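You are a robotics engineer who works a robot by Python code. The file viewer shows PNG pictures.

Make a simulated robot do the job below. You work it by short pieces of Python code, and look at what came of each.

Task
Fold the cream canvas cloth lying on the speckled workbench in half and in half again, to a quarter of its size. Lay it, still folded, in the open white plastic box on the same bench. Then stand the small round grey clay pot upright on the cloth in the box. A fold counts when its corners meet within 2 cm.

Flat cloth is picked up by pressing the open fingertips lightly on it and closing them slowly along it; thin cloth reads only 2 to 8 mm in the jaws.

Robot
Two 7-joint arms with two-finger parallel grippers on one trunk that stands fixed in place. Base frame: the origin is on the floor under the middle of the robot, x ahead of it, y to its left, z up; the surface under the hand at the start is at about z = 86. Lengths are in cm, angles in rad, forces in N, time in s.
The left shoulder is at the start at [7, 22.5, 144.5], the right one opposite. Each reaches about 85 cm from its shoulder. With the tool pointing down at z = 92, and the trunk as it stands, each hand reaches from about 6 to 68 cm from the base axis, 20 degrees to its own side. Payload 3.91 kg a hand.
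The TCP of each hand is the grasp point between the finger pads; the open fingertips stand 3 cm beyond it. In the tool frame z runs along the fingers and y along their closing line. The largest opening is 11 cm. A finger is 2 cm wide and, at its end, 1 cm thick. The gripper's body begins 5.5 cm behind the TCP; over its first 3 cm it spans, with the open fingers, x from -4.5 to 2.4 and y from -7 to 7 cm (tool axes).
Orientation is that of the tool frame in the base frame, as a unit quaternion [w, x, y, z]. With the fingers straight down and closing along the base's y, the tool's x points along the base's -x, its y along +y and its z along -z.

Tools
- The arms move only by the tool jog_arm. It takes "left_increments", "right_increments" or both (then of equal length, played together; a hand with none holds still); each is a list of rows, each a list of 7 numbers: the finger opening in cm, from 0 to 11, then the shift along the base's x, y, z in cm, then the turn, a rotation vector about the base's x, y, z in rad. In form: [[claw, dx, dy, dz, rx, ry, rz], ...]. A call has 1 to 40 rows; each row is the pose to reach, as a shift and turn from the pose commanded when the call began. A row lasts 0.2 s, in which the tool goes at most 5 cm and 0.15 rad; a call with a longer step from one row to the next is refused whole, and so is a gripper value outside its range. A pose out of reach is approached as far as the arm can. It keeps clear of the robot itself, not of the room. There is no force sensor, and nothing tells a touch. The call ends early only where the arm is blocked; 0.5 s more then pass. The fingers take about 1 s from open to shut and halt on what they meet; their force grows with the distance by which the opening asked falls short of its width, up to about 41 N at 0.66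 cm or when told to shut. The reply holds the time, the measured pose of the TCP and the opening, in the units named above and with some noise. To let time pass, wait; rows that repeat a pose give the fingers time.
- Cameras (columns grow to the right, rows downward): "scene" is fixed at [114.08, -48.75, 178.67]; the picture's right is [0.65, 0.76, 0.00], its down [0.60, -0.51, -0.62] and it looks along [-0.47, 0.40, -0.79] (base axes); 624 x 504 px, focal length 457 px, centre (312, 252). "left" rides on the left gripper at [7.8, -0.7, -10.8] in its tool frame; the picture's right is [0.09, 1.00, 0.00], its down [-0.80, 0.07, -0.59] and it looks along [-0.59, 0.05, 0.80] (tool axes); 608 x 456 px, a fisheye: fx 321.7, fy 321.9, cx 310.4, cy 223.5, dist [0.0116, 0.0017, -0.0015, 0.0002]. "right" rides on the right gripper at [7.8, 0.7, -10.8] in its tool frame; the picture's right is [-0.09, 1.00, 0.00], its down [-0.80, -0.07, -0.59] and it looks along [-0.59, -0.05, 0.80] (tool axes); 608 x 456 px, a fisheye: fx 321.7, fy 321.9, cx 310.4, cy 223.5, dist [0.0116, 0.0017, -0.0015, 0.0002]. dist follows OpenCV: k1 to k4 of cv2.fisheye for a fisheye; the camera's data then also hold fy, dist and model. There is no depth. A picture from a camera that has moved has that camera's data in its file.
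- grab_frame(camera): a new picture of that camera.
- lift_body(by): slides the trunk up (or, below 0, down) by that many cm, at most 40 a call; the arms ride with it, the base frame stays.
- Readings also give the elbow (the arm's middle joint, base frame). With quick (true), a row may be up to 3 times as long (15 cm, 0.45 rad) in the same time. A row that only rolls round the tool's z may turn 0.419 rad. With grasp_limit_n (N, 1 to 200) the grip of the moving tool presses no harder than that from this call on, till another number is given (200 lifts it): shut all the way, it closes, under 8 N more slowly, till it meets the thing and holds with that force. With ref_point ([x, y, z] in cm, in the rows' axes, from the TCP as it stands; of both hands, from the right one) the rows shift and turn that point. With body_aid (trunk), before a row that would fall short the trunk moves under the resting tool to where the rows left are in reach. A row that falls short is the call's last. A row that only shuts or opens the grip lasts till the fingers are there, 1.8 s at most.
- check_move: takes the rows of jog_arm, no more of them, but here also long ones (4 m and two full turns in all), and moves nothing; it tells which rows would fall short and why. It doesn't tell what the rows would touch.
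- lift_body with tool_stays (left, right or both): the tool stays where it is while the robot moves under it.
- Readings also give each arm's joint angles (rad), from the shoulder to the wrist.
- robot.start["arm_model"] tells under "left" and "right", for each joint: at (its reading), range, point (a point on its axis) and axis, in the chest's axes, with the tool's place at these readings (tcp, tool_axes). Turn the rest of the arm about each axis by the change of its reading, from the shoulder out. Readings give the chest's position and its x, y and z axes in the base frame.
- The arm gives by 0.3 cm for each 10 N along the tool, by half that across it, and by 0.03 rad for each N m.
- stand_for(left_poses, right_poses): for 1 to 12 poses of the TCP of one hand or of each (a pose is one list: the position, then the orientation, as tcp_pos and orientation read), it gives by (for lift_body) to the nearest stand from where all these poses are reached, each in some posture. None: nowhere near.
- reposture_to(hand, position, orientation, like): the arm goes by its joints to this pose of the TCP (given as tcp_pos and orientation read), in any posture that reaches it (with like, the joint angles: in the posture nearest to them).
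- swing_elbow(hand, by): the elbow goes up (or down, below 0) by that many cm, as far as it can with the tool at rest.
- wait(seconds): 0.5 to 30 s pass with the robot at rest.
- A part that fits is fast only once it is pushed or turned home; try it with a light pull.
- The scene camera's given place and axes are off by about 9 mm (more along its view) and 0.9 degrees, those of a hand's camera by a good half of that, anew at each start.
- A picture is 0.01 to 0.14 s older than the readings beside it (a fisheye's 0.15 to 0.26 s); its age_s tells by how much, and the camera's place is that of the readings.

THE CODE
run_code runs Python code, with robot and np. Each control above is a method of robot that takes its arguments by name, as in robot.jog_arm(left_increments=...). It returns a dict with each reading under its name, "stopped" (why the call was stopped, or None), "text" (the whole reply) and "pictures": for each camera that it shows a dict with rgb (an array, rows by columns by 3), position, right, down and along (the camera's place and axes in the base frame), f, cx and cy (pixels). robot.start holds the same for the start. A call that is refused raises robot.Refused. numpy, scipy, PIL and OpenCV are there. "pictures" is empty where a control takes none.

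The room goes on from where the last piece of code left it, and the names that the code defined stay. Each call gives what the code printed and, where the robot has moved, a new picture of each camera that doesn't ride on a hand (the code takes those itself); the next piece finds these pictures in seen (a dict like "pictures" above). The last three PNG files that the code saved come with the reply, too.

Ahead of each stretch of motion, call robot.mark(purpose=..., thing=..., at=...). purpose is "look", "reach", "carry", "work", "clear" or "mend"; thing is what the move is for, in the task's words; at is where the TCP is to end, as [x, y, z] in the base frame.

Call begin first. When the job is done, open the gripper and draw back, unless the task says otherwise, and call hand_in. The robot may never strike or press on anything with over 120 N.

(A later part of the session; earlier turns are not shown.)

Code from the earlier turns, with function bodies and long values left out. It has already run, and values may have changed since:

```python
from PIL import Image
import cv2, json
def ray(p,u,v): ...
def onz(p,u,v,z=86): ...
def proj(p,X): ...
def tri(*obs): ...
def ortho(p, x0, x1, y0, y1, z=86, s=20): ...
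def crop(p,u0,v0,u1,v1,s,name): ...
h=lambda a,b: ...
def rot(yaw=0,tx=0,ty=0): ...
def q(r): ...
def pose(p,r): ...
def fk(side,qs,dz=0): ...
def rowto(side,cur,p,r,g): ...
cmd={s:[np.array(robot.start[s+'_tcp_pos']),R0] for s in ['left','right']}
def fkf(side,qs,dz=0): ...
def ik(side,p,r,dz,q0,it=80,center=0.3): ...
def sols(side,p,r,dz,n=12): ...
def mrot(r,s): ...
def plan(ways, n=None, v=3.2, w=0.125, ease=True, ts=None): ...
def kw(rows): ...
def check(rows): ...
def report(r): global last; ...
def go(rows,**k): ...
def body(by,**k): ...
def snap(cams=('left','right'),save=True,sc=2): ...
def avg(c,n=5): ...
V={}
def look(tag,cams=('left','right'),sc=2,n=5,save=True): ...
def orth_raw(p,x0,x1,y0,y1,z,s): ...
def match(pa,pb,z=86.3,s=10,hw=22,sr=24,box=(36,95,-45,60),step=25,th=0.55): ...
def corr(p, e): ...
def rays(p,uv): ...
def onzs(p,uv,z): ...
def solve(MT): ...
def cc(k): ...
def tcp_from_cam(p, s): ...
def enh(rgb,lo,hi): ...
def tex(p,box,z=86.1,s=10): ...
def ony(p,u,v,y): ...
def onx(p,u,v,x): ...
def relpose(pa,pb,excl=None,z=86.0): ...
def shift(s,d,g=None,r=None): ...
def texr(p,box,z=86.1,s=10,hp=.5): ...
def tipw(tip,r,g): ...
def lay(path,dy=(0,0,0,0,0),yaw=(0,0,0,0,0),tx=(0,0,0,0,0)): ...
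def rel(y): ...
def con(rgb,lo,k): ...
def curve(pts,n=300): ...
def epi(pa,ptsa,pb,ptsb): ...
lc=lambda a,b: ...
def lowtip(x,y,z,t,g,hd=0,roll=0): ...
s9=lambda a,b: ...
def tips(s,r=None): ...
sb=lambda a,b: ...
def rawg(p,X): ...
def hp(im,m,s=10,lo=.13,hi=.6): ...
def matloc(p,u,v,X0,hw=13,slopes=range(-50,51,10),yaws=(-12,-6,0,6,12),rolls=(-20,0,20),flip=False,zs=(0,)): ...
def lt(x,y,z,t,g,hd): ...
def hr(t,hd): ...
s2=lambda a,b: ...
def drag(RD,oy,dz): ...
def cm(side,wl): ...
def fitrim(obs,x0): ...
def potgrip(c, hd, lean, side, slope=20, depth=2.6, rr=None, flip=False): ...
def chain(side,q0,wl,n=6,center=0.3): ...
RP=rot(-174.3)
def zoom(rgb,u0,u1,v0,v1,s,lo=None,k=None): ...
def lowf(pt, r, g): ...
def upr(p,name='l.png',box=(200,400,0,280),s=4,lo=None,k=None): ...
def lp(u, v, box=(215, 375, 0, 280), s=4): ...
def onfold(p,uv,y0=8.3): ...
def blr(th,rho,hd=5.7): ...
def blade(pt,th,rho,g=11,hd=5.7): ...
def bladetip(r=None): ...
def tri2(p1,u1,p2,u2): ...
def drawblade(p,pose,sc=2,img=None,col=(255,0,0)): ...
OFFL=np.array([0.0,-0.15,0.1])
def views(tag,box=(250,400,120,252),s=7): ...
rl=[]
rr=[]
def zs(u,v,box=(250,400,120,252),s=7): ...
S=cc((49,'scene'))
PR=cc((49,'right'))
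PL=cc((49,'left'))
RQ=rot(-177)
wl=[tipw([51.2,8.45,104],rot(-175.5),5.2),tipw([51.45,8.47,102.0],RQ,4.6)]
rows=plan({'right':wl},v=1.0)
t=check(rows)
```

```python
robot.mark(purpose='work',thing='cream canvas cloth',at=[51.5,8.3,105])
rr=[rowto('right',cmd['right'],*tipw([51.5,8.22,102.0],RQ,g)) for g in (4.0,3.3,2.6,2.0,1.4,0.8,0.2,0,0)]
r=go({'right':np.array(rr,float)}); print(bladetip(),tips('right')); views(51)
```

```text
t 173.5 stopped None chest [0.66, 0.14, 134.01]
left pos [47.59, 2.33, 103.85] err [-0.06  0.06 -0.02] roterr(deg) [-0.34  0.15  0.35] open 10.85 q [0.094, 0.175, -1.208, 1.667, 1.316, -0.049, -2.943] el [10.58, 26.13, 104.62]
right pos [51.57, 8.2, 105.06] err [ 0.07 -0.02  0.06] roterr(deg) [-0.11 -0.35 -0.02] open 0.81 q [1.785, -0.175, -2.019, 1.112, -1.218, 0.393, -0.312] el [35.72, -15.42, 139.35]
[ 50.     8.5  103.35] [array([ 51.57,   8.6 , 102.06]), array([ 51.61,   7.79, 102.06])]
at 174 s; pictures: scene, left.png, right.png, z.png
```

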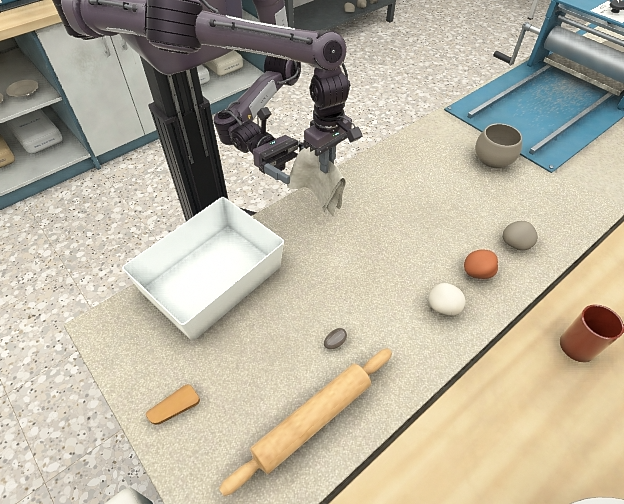

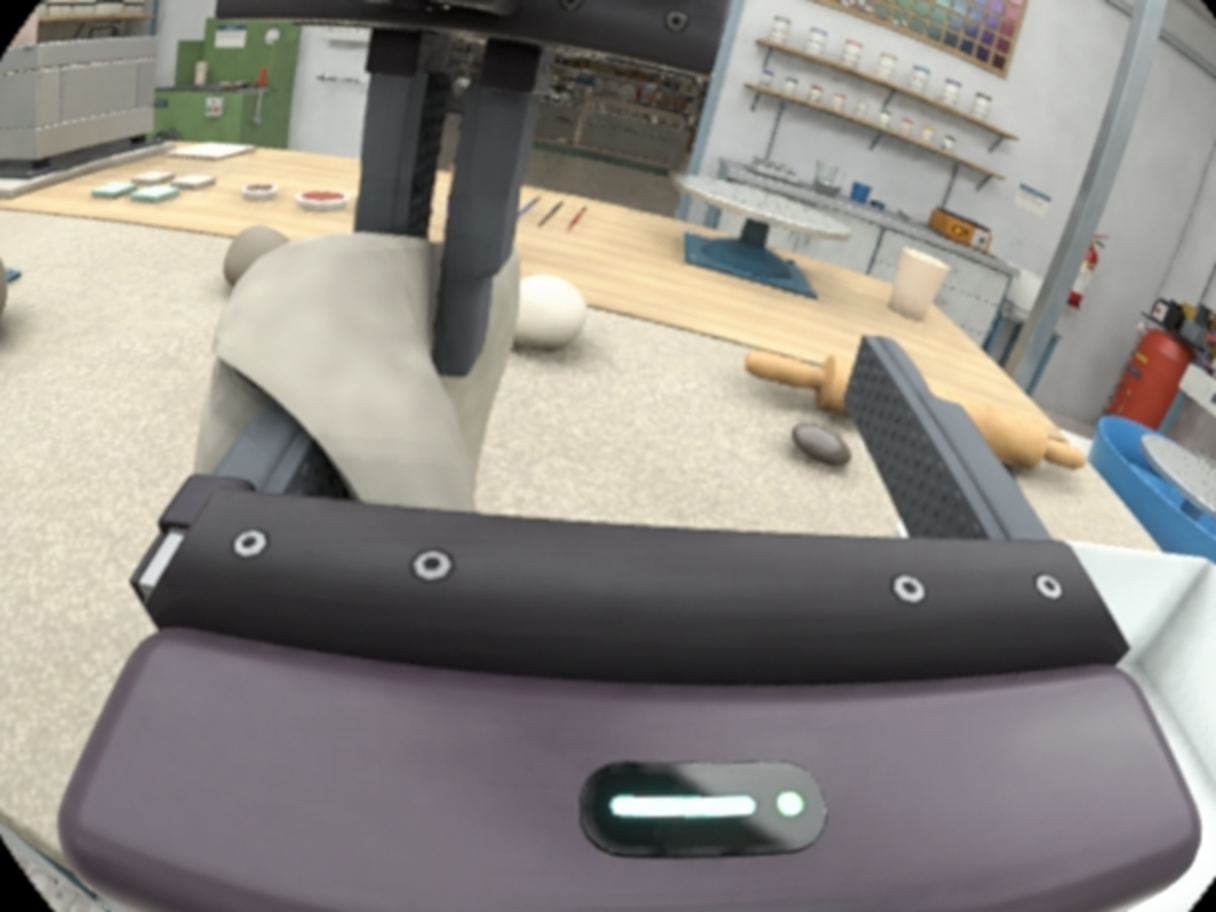

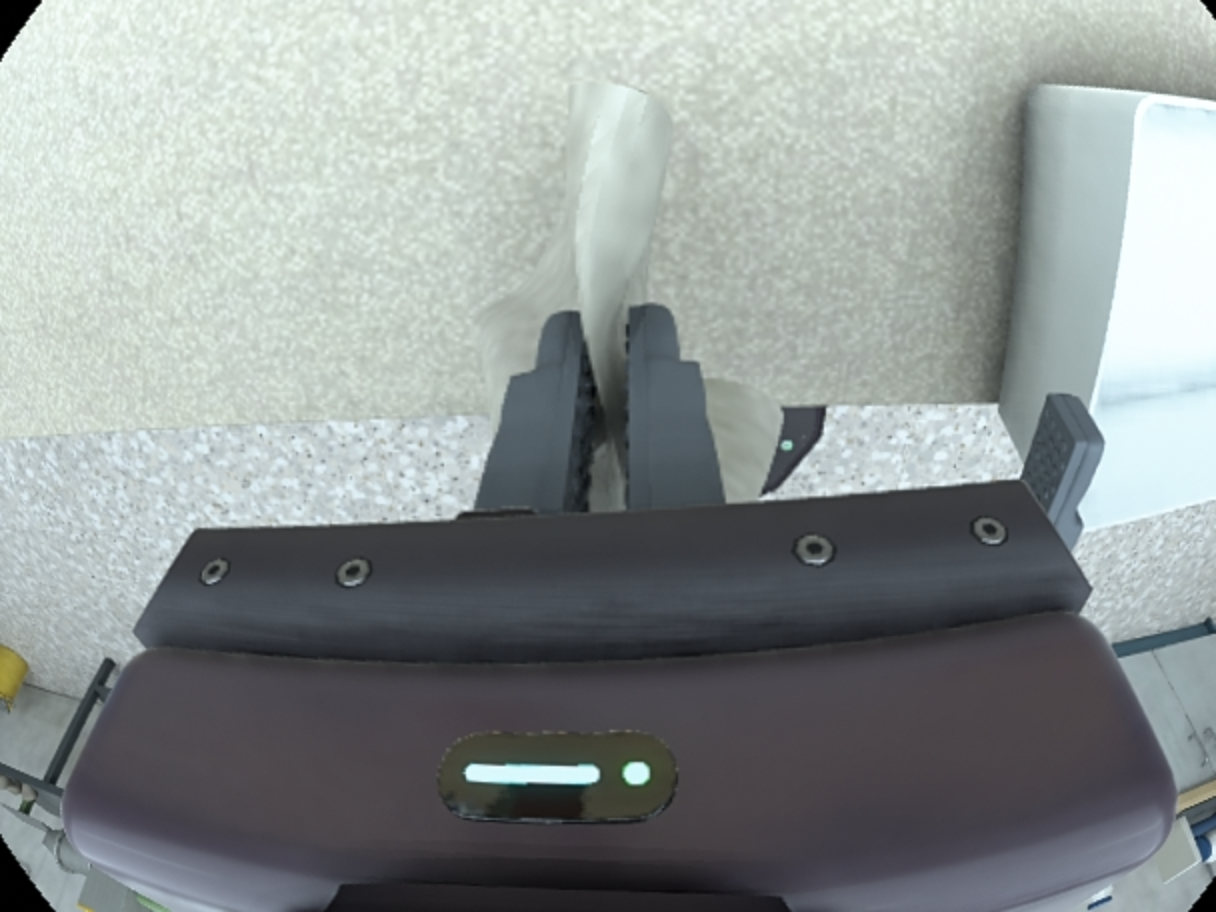

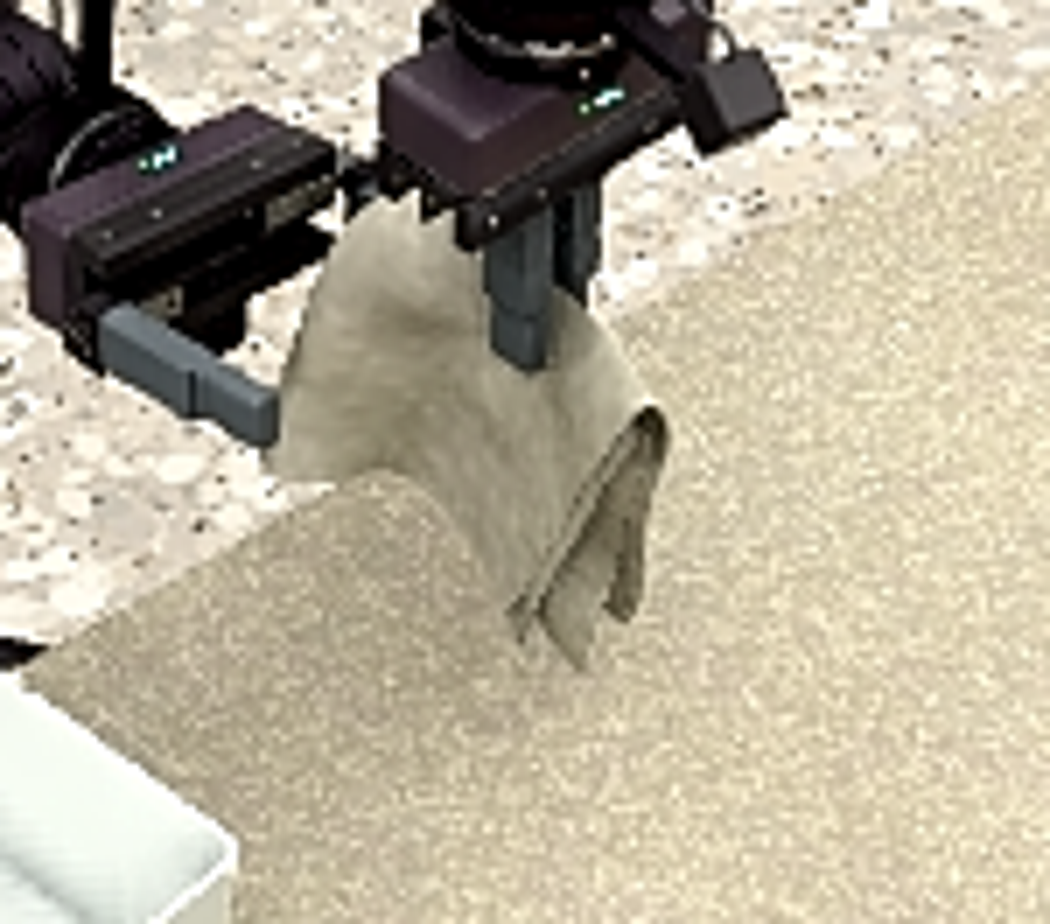

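```python
robot.mark(purpose='clear',thing='cream canvas cloth',at=[44.5,2,102.5])
wl=[blade(np.array([48.6,8.2,102.7])-OFFL,-4,83),blade(np.array([47,8.05,102.0])-OFFL,-3,83)]
rows=plan({'left':wl},v=0.7)
r=go(rows); print(bladetip(),tips('right')); views(52)
```

```text
t 175.4 stopped None chest [0.61, 0.13, 133.97]
left pos [44.6, 1.75, 102.68] err [ 0.03 -0.22  0.21] roterr(deg) [-0.22  0.01  0.08] open 10.85 q [-0.052, 0.15, -1.145, 1.719, 1.248, 0.044, -3.002] el [6.27, 25.22, 103.89]
right pos [51.53, 8.26, 105.09] err [0.03 0.04 0.09] roterr(deg) [-0.11 -0.12  0.09] open 0.35 q [1.785, -0.178, -2.019, 1.108, -1.218, 0.396, -0.316] el [35.68, -15.22, 139.34]
[ 47.03   7.9  102.09] [array([ 51.53,   8.43, 102.09]), array([ 51.55,   8.08, 102.09])]
at 176 s; pictures: scene, left.png, right.png, z.png
```

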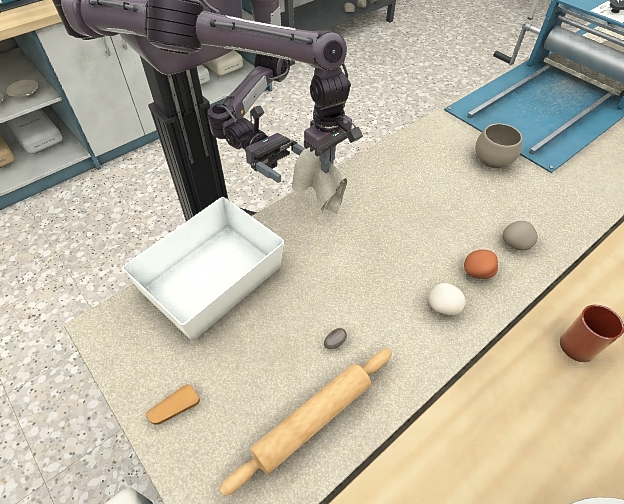

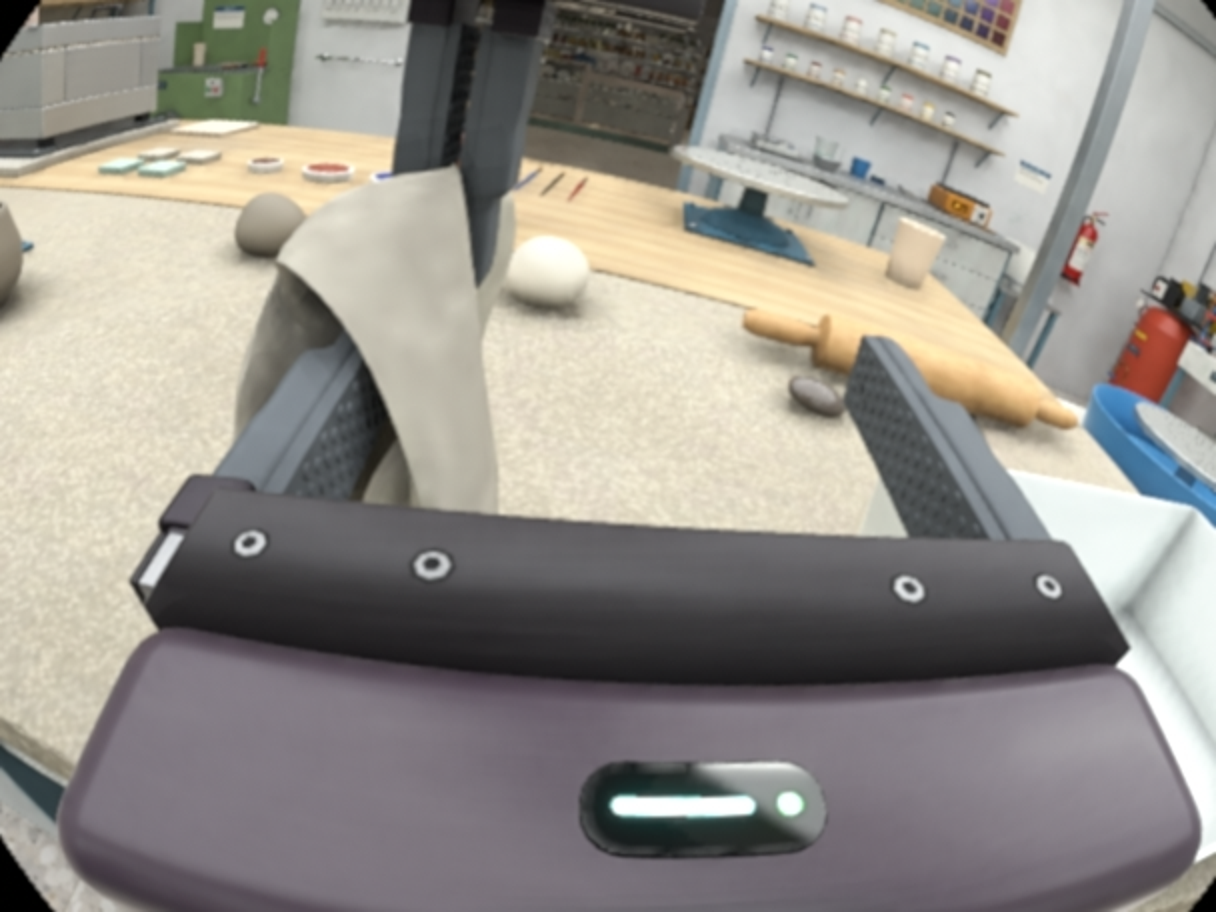

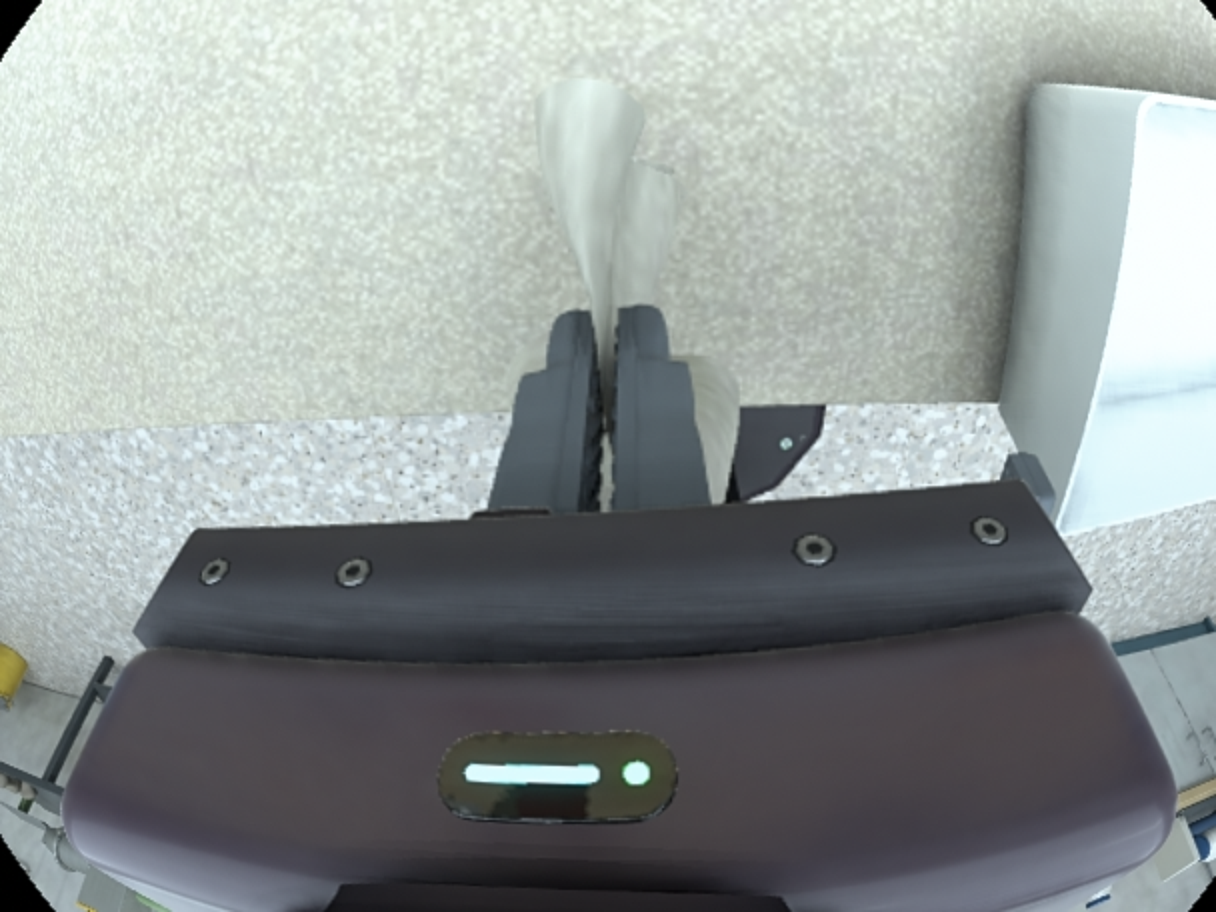

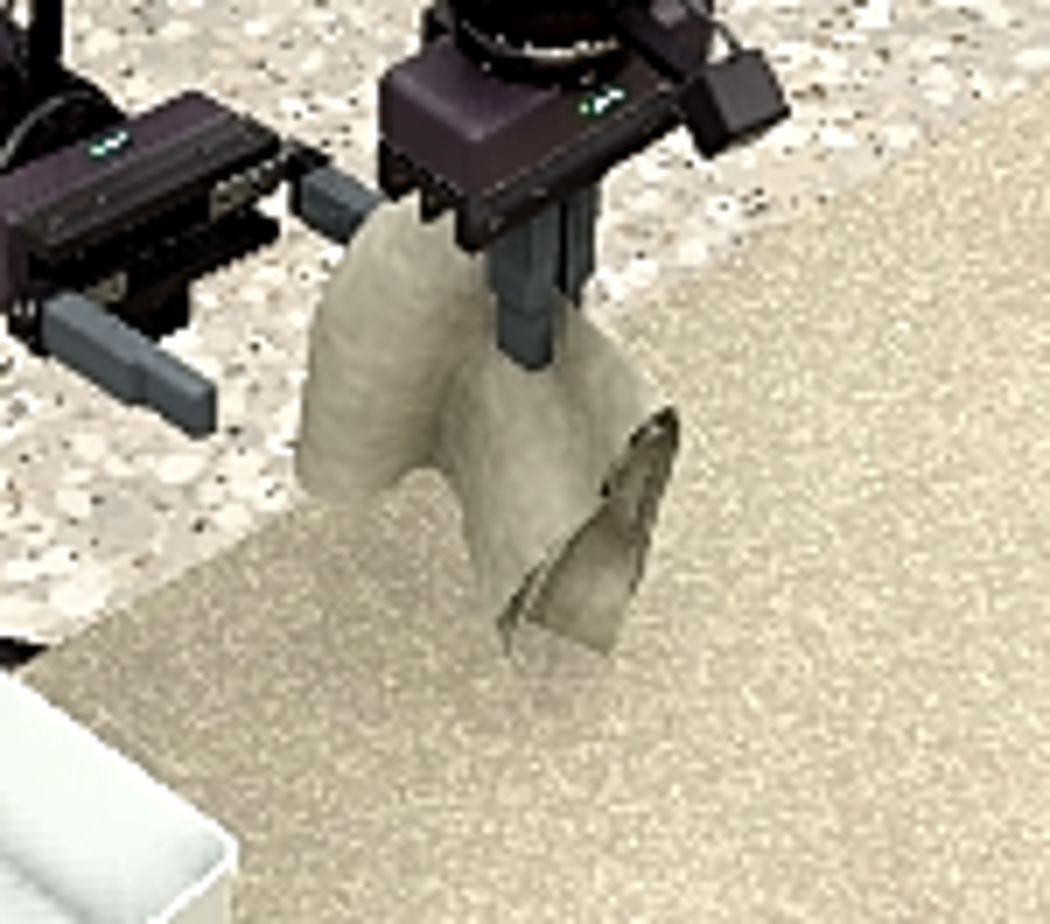

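```python
wl=[blade(np.array([41.5,7.5,101.2])-OFFL,0,78),tipw([38.8,9,103],blr(10,68,-2),9.5),tipw([40.5,18,103],blr(18,64,-25),8),tipw([45,27,101.5],blr(22,66,-48),6.5)]
rows=plan({'left':wl},v=2.6,w=0.11)
t=check(rows)
if 'every row' in t:
    robot.mark(purpose='clear',thing='cream canvas cloth',at=[float(v) for v in wl[-1][0]])
    r=go(rows); views(53)
```

```text
16 rows: every row is in reach
t 179.8 stopped None chest [0.52, 0.35, 133.98]
left pos [43.14, 29.11, 102.73] err [0.   0.04 0.11] roterr(deg) [-0.45  0.16  0.31] open 6.47 q [-0.216, 1.696, -0.703, 2.002, 0.379, 0.4, -1.588] el [9.06, 52.35, 136.24]
right pos [51.45, 8.27, 105.07] err [-0.05  0.05  0.07] roterr(deg) [-0.11 -0.12  0.09] open 0.35 q [1.785, -0.171, -2.019, 1.115, -1.218, 0.394, -0.316] el [35.62, -15.61, 139.27]
at 180 s; pictures: scene, left.png, right.png, z.png
```

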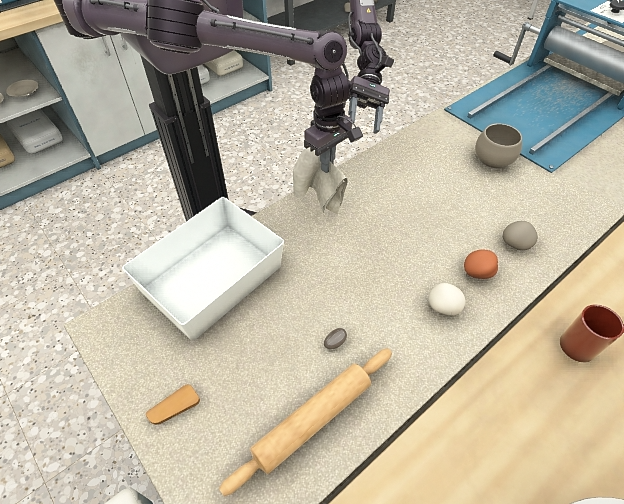

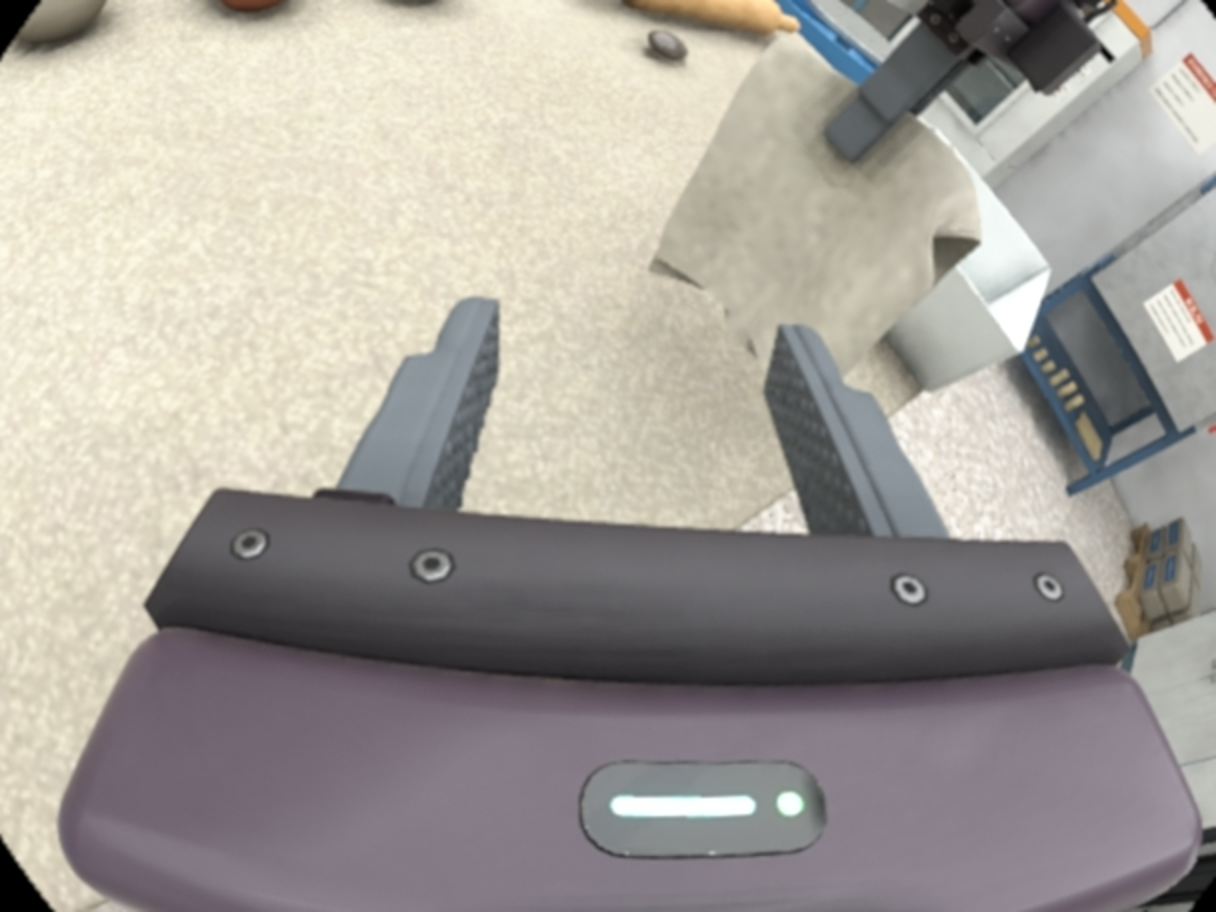

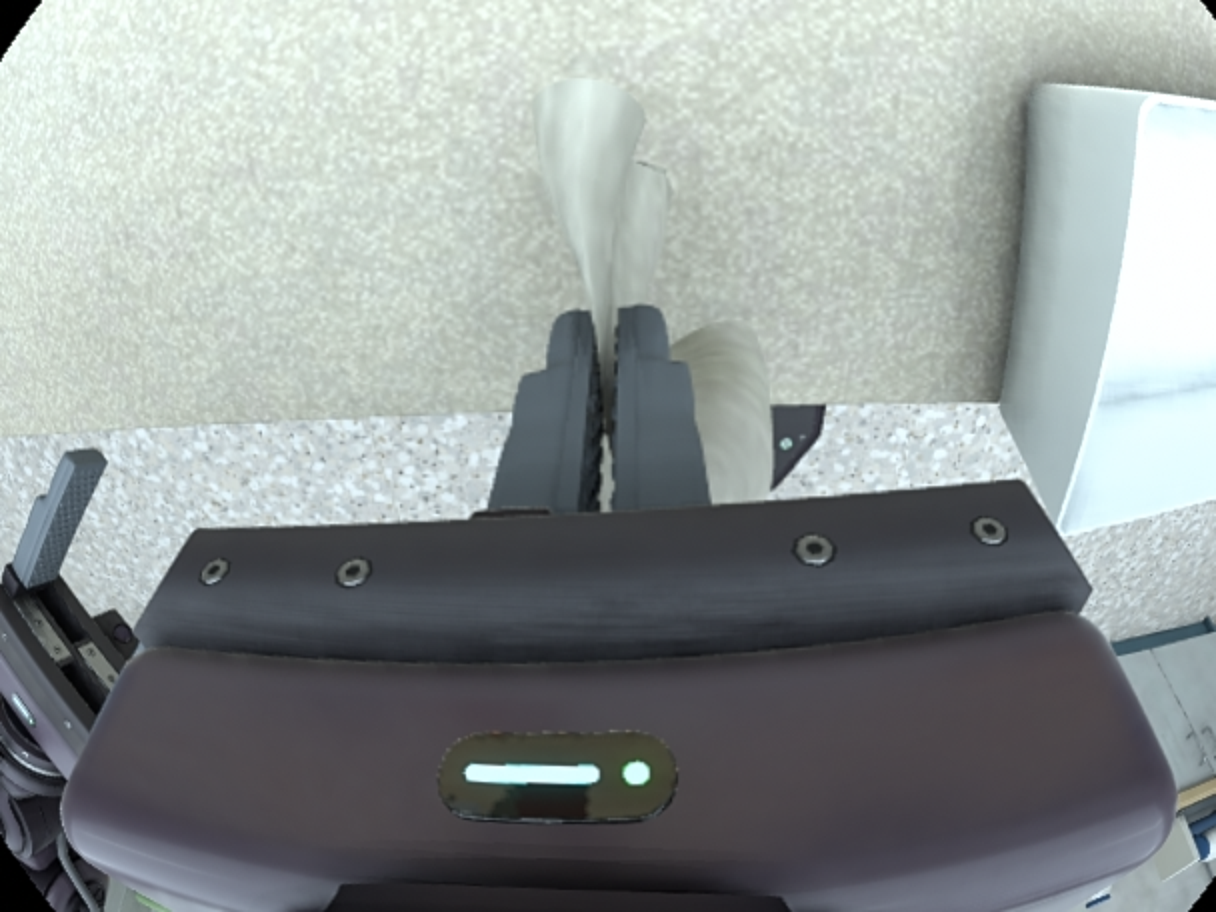

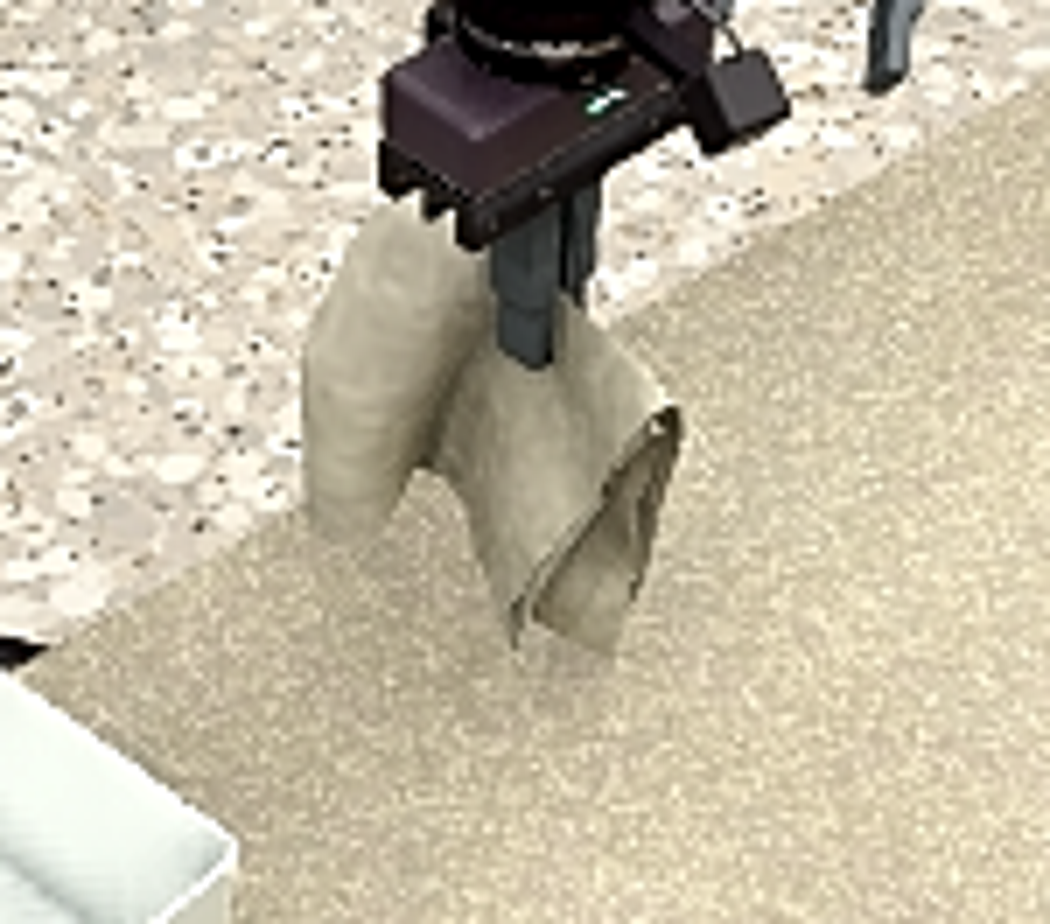

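```python
def side(p,y0,x0=38,x1=64,z0=84,z1=110,s=36,k=1.5,lo=70):
    xs=np.arange(x1,x0,-1/s); zs_=np.arange(z1,z0,-1/s)
    Zg,Xg=np.meshgrid(zs_,xs,indexing='ij')
    uv=proj(p,np.stack([Xg.ravel(),np.full(Xg.size,y0),Zg.ravel()],1)).reshape(*Xg.shape,2).astype(np.float32)
    im=cv2.remap(np.ascontiguousarray(p['rgb']),uv[...,0],uv[...,1],cv2.INTER_CUBIC)
    im=np.clip((im.astype(float)-lo)*k,0,255).astype(np.uint8)
    for x in range(40,65,5):
        for z in range(85,111,5):
            c,r_=int((x1-x)*s),int((z1-z)*s); cv2.drawMarker(im,(c,r_),(255,0,0),cv2.MARKER_CROSS,7,1)
            if z==85: cv2.putText(im,str(x),(c-8,r_+18),0,.5,(255,0,0),1)
            if x==60: cv2.putText(im,str(z),(2,r_+4),0,.5,(255,0,0),1)
    return im
V[53,'left']=avg('left',12)
Image.fromarray(side(cc((53,'left')),9.0)).save('l.png')
S=cc((53,'scene')); PR=cc((53,'right')); PL=cc((53,'left'))
print('M',tri2(S,zs(675,410),PL,h(795,35)))
print('L corner',tri2(S,zs(610,655),PL,h(657,258)))
print('R corner',tri2(S,zs(513,648),PL,h(651,270)),tri2(S,zs(513,648),PR,h(672,180)))
print('flute',tri2(S,zs(345,540),PR,h(740,325)))
```

```text
M (array([ 57.9 ,   8.05, 103.97]), 0.99)
L corner (array([55.02,  9.02, 88.69]), 0.31)
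R corner (array([53.51,  7.74, 87.88]), 3.3) (array([52.89,  5.84, 89.59]), 0.52)
flute (array([47.04,  3.04, 92.32]), 0.38)
at 180 s; pictures: l.png
```

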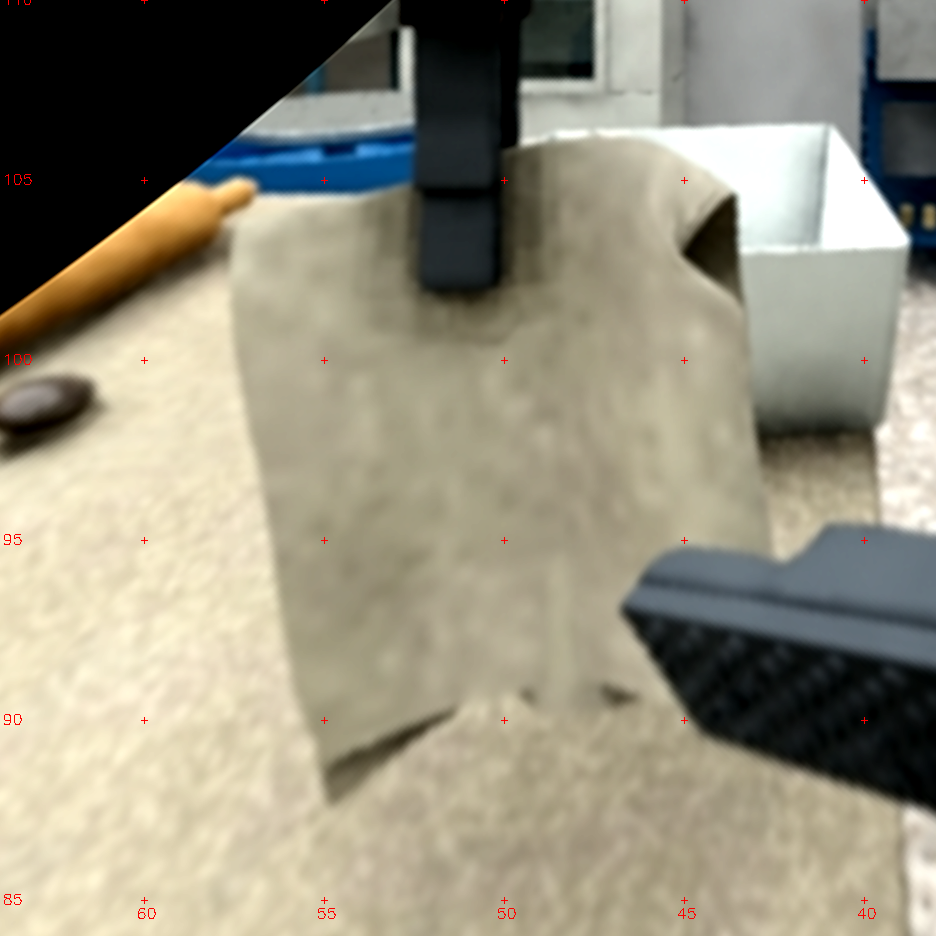

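```python
wl=[tipw([51.4,1,102],rot(-177),0),tipw([51.3,-3.8,101.2],rot(-177,0,-2),0),tipw([51.3,-3.9,99.7],rot(-177,0,-3),0),tipw([51.3,-1.8,98.0],rot(-177,0,-5),0),
    tipw([51.3,2.2,95.1],rot(-177,0,-8),0),tipw([51.3,6.6,91.7],rot(-177,0,-10),0),tipw([51.3,10.4,88.7],rot(-177,0,-11),0)]
rows=plan({'right':wl},ts=[3.2,2.8,1.6,1.8,3,3.2,3])
t=check(rows)
if 'every row' in t:
    robot.mark(purpose='work',thing='cream canvas cloth',at=[float(v) for v in wl[-1][0]])
    r=go(rows); views(54,box=(255,395,150,270),s=8)
```

```text
21 rows: every row is in reach
t 184.4 stopped None chest [0.47, 0.24, 133.71]
left pos [43.11, 29.08, 102.75] err [-0.03  0.01  0.13] roterr(deg) [-0.4   0.12  0.22] open 6.47 q [-0.216, 1.702, -0.705, 2.004, 0.38, 0.398, -1.585] el [9.19, 52.26, 136.16]
right pos [50.75, 10.34, 91.73] err [ 0.02 -0.06  0.09] roterr(deg) [-0.52 -0.04  0.06] open 0.45 q [1.497, -0.257, -2.11, 1.028, -1.045, 0.003, -0.267] el [35.52, -13.05, 130.86]
at 184 s; pictures: scene, left.png, right.png, z.png
```

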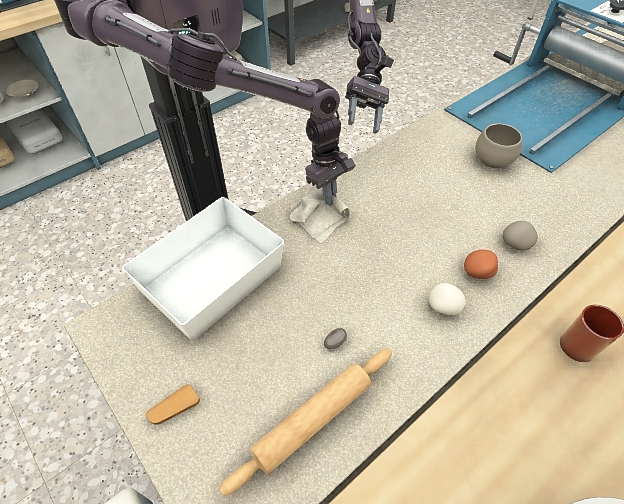

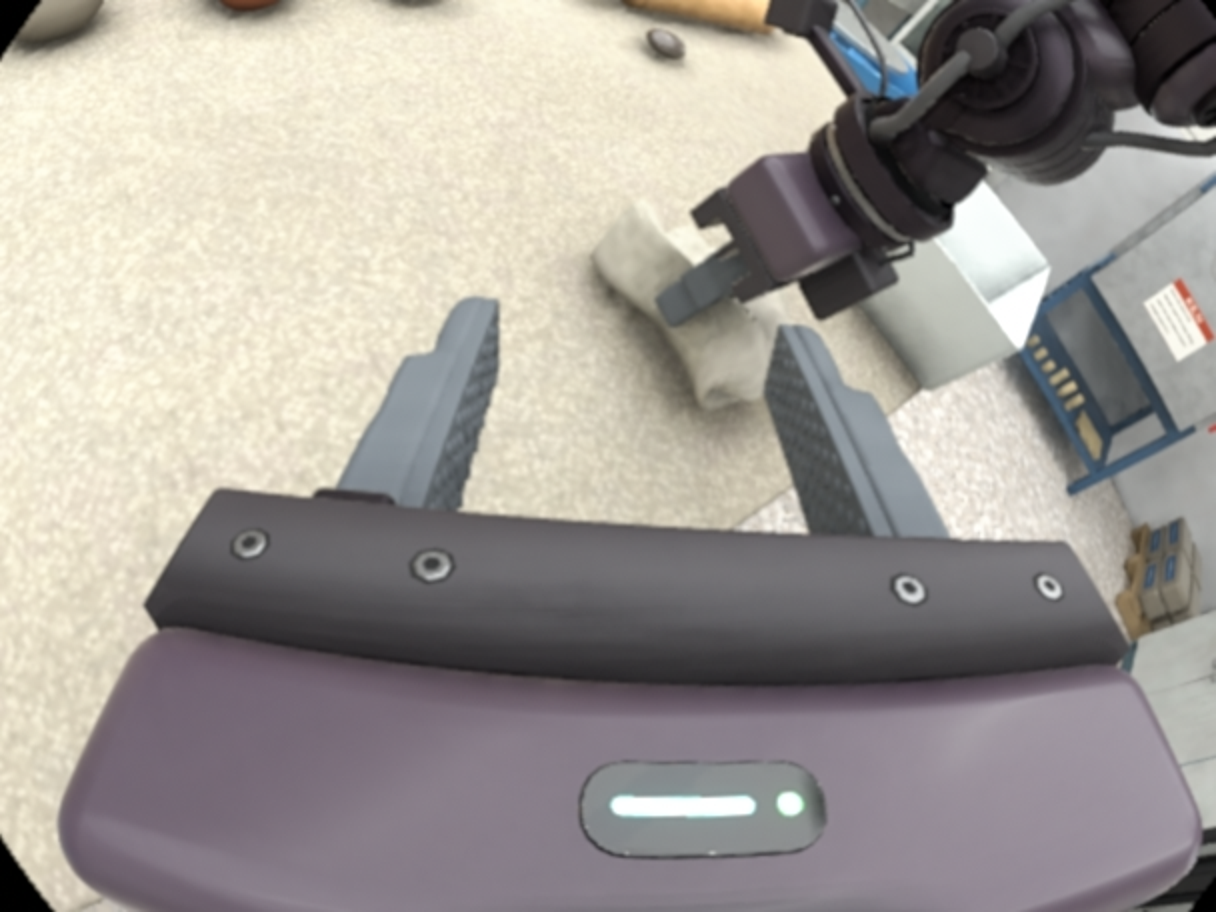

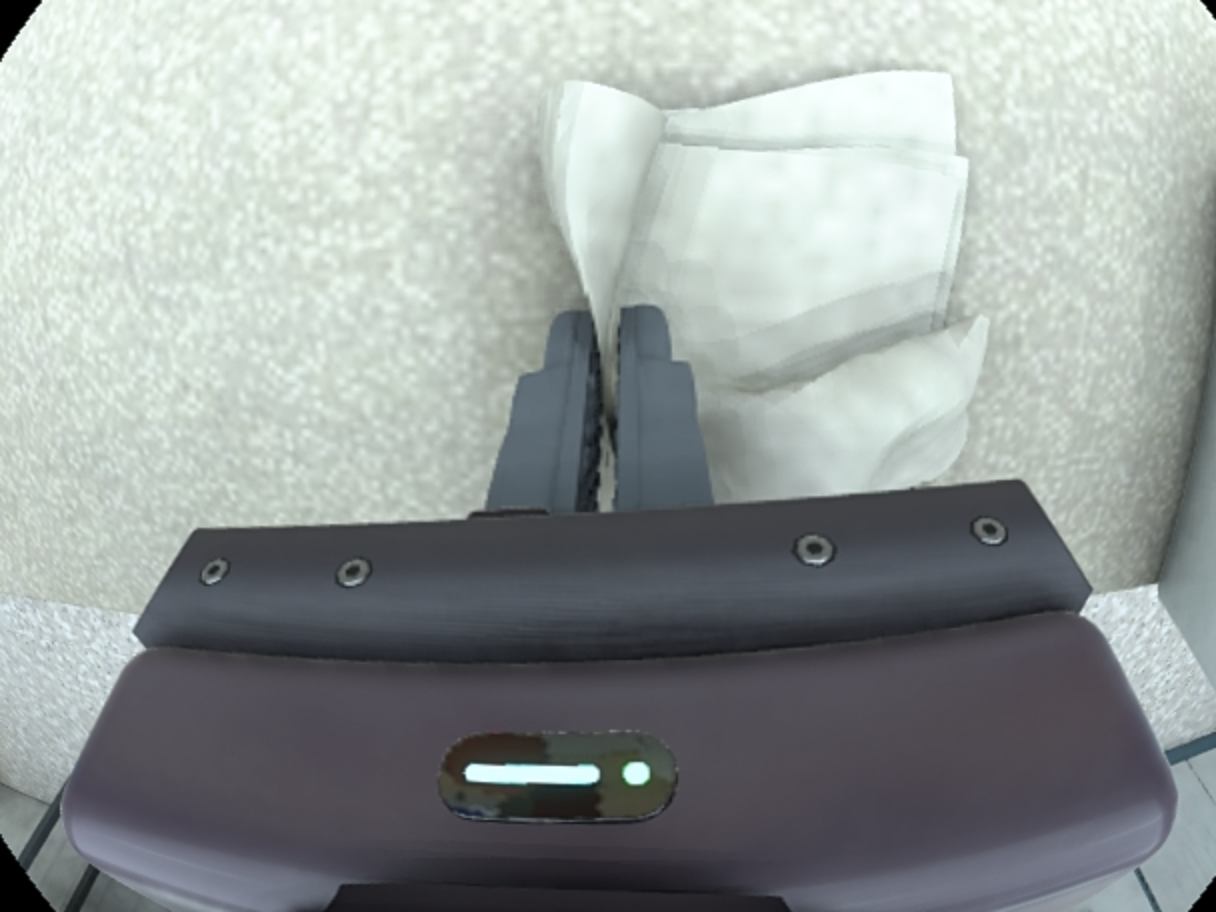

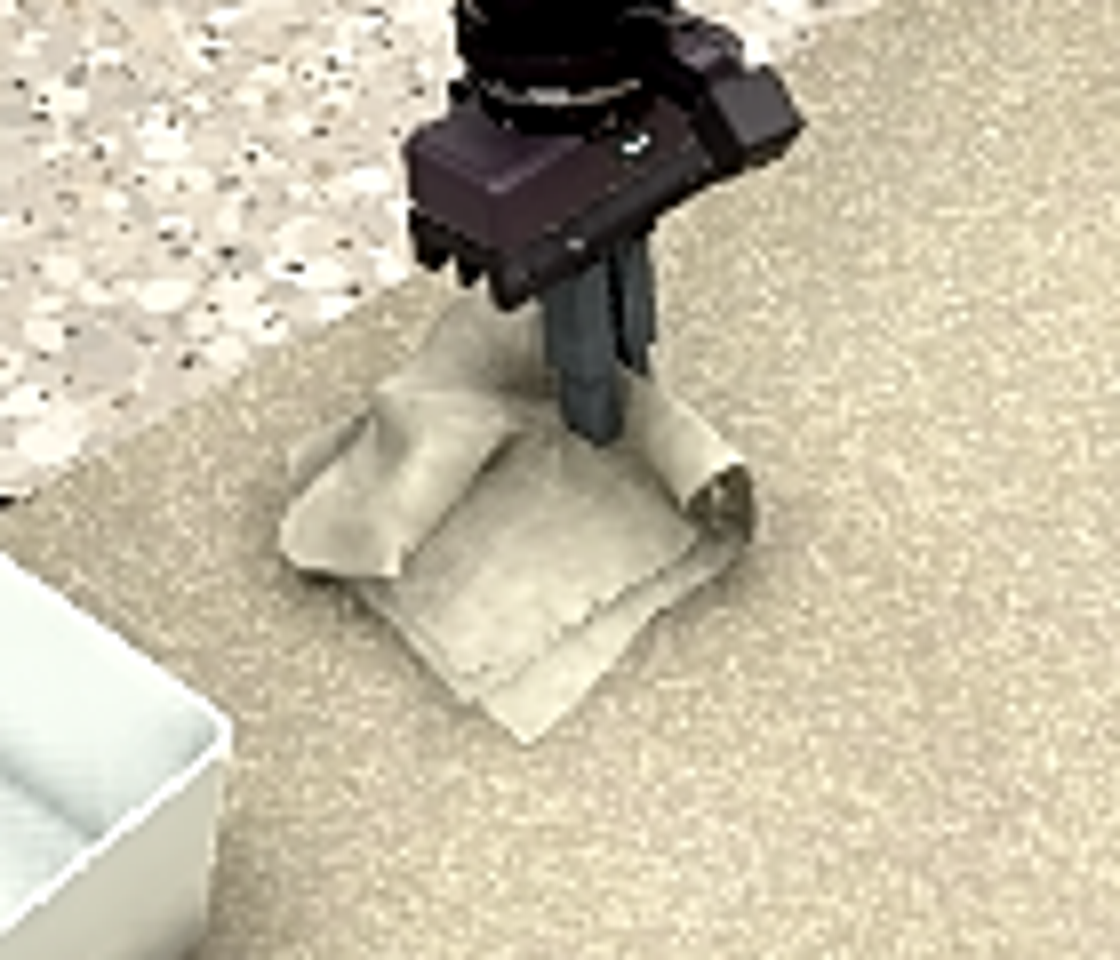

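```python
def orth(p,x0,x1,y0,y1,z,s,lo=60,k=1.3):
    q_=dict(p); q_['rgb']=np.clip((p['rgb'].astype(float)-lo)*k,0,255).astype(np.uint8); return ortho(q_,x0,x1,y0,y1,z,s)
a=orth(cc((54,'right')),39,61,-7,16,86.5,36,lo=130,k=2.0); b=orth(cc((54,'scene')),39,61,-7,16,86.5,36,lo=60,k=1.4)
Image.fromarray(np.hstack([a,b])).save('o.png')
PR=cc((54,'right')); S=cc((54,'scene')); bx=dict(box=(255,395,150,270),s=8)
for nm,uv,z in [('bottom',(950,73),86.3),('top inner',(968,157),86.6),('top outer',(955,160),86.7)]: print(nm,onz(PR,*h(*uv),z))
print('pleat tip',tri2(S,zs(400,572,**bx),PR,h(985,315)))
print('M',tri2(S,zs(745,468,**bx),PR,h(565,82)))
```

```text
bottom [58.55  0.43 86.3 ]
top inner [56.12 -0.06 86.6 ]
top outer [55.98  0.43 86.7 ]
pleat tip (array([52.09,  0.5 , 89.15]), 0.13)
M (array([57.29, 10.83, 91.16]), 0.07)
at 184 s; pictures: o.png
```

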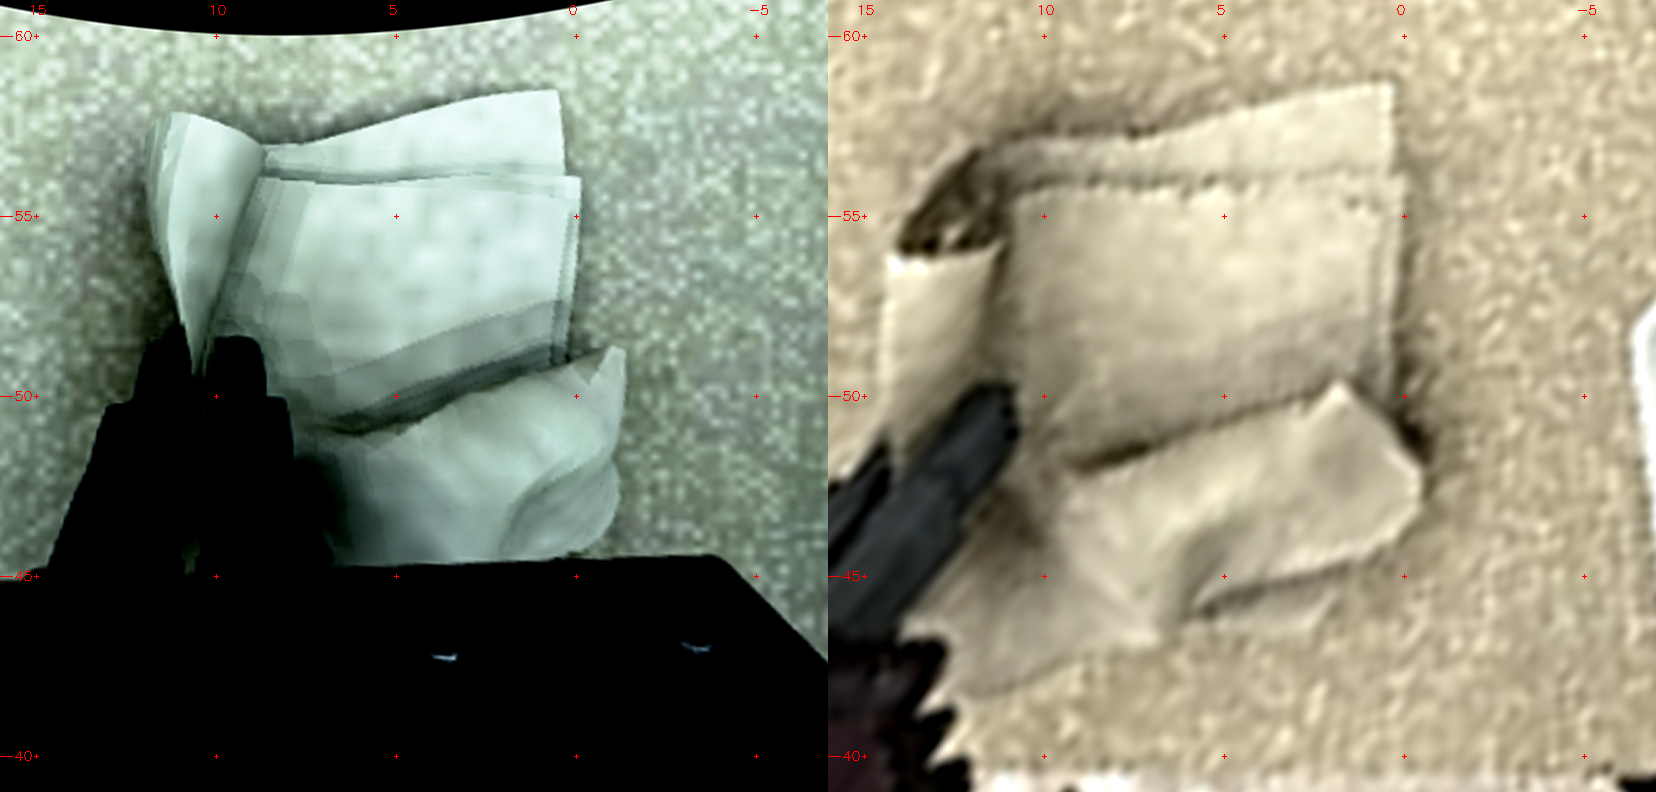

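```python
wl=[tipw([51.3,7,93],rot(-177,0,-17),0),tipw([51.3,2,98.5],rot(-177,0,-23),0),tipw([51.3,-1,102],rot(-177,0,-25),0)]
rows=plan({'right':wl},v=2.2)
t=check(rows)
if 'every row' in t:
    robot.mark(purpose='mend',thing='cream canvas cloth',at=[float(v) for v in wl[-1][0]])
    r=go(rows); views(55,box=(235,375,135,255),s=8)
    Image.fromarray(side(cc((55,'left')),-0.5)).save('left.png')
```

```text
10 rows: every row is in reach
t 186.8 stopped None chest [0.5, 0.19, 134.06]
left pos [43.13, 29.1, 102.72] err [-0.01  0.03  0.1 ] roterr(deg) [-0.44  0.07  0.2 ] open 6.47 q [-0.218, 1.695, -0.703, 1.998, 0.379, 0.401, -1.588] el [8.73, 52.6, 135.92]
right pos [49.98, -0.86, 104.7] err [-0.05  0.14 -0.02] roterr(deg) [-0.33  0.15  0.21] open 0.37 q [1.803, 0.218, -1.981, 1.777, -1.162, -0.286, -0.087] el [36.03, -27.2, 140.39]
at 188 s; pictures: scene, right.png, z.png, left.png
```

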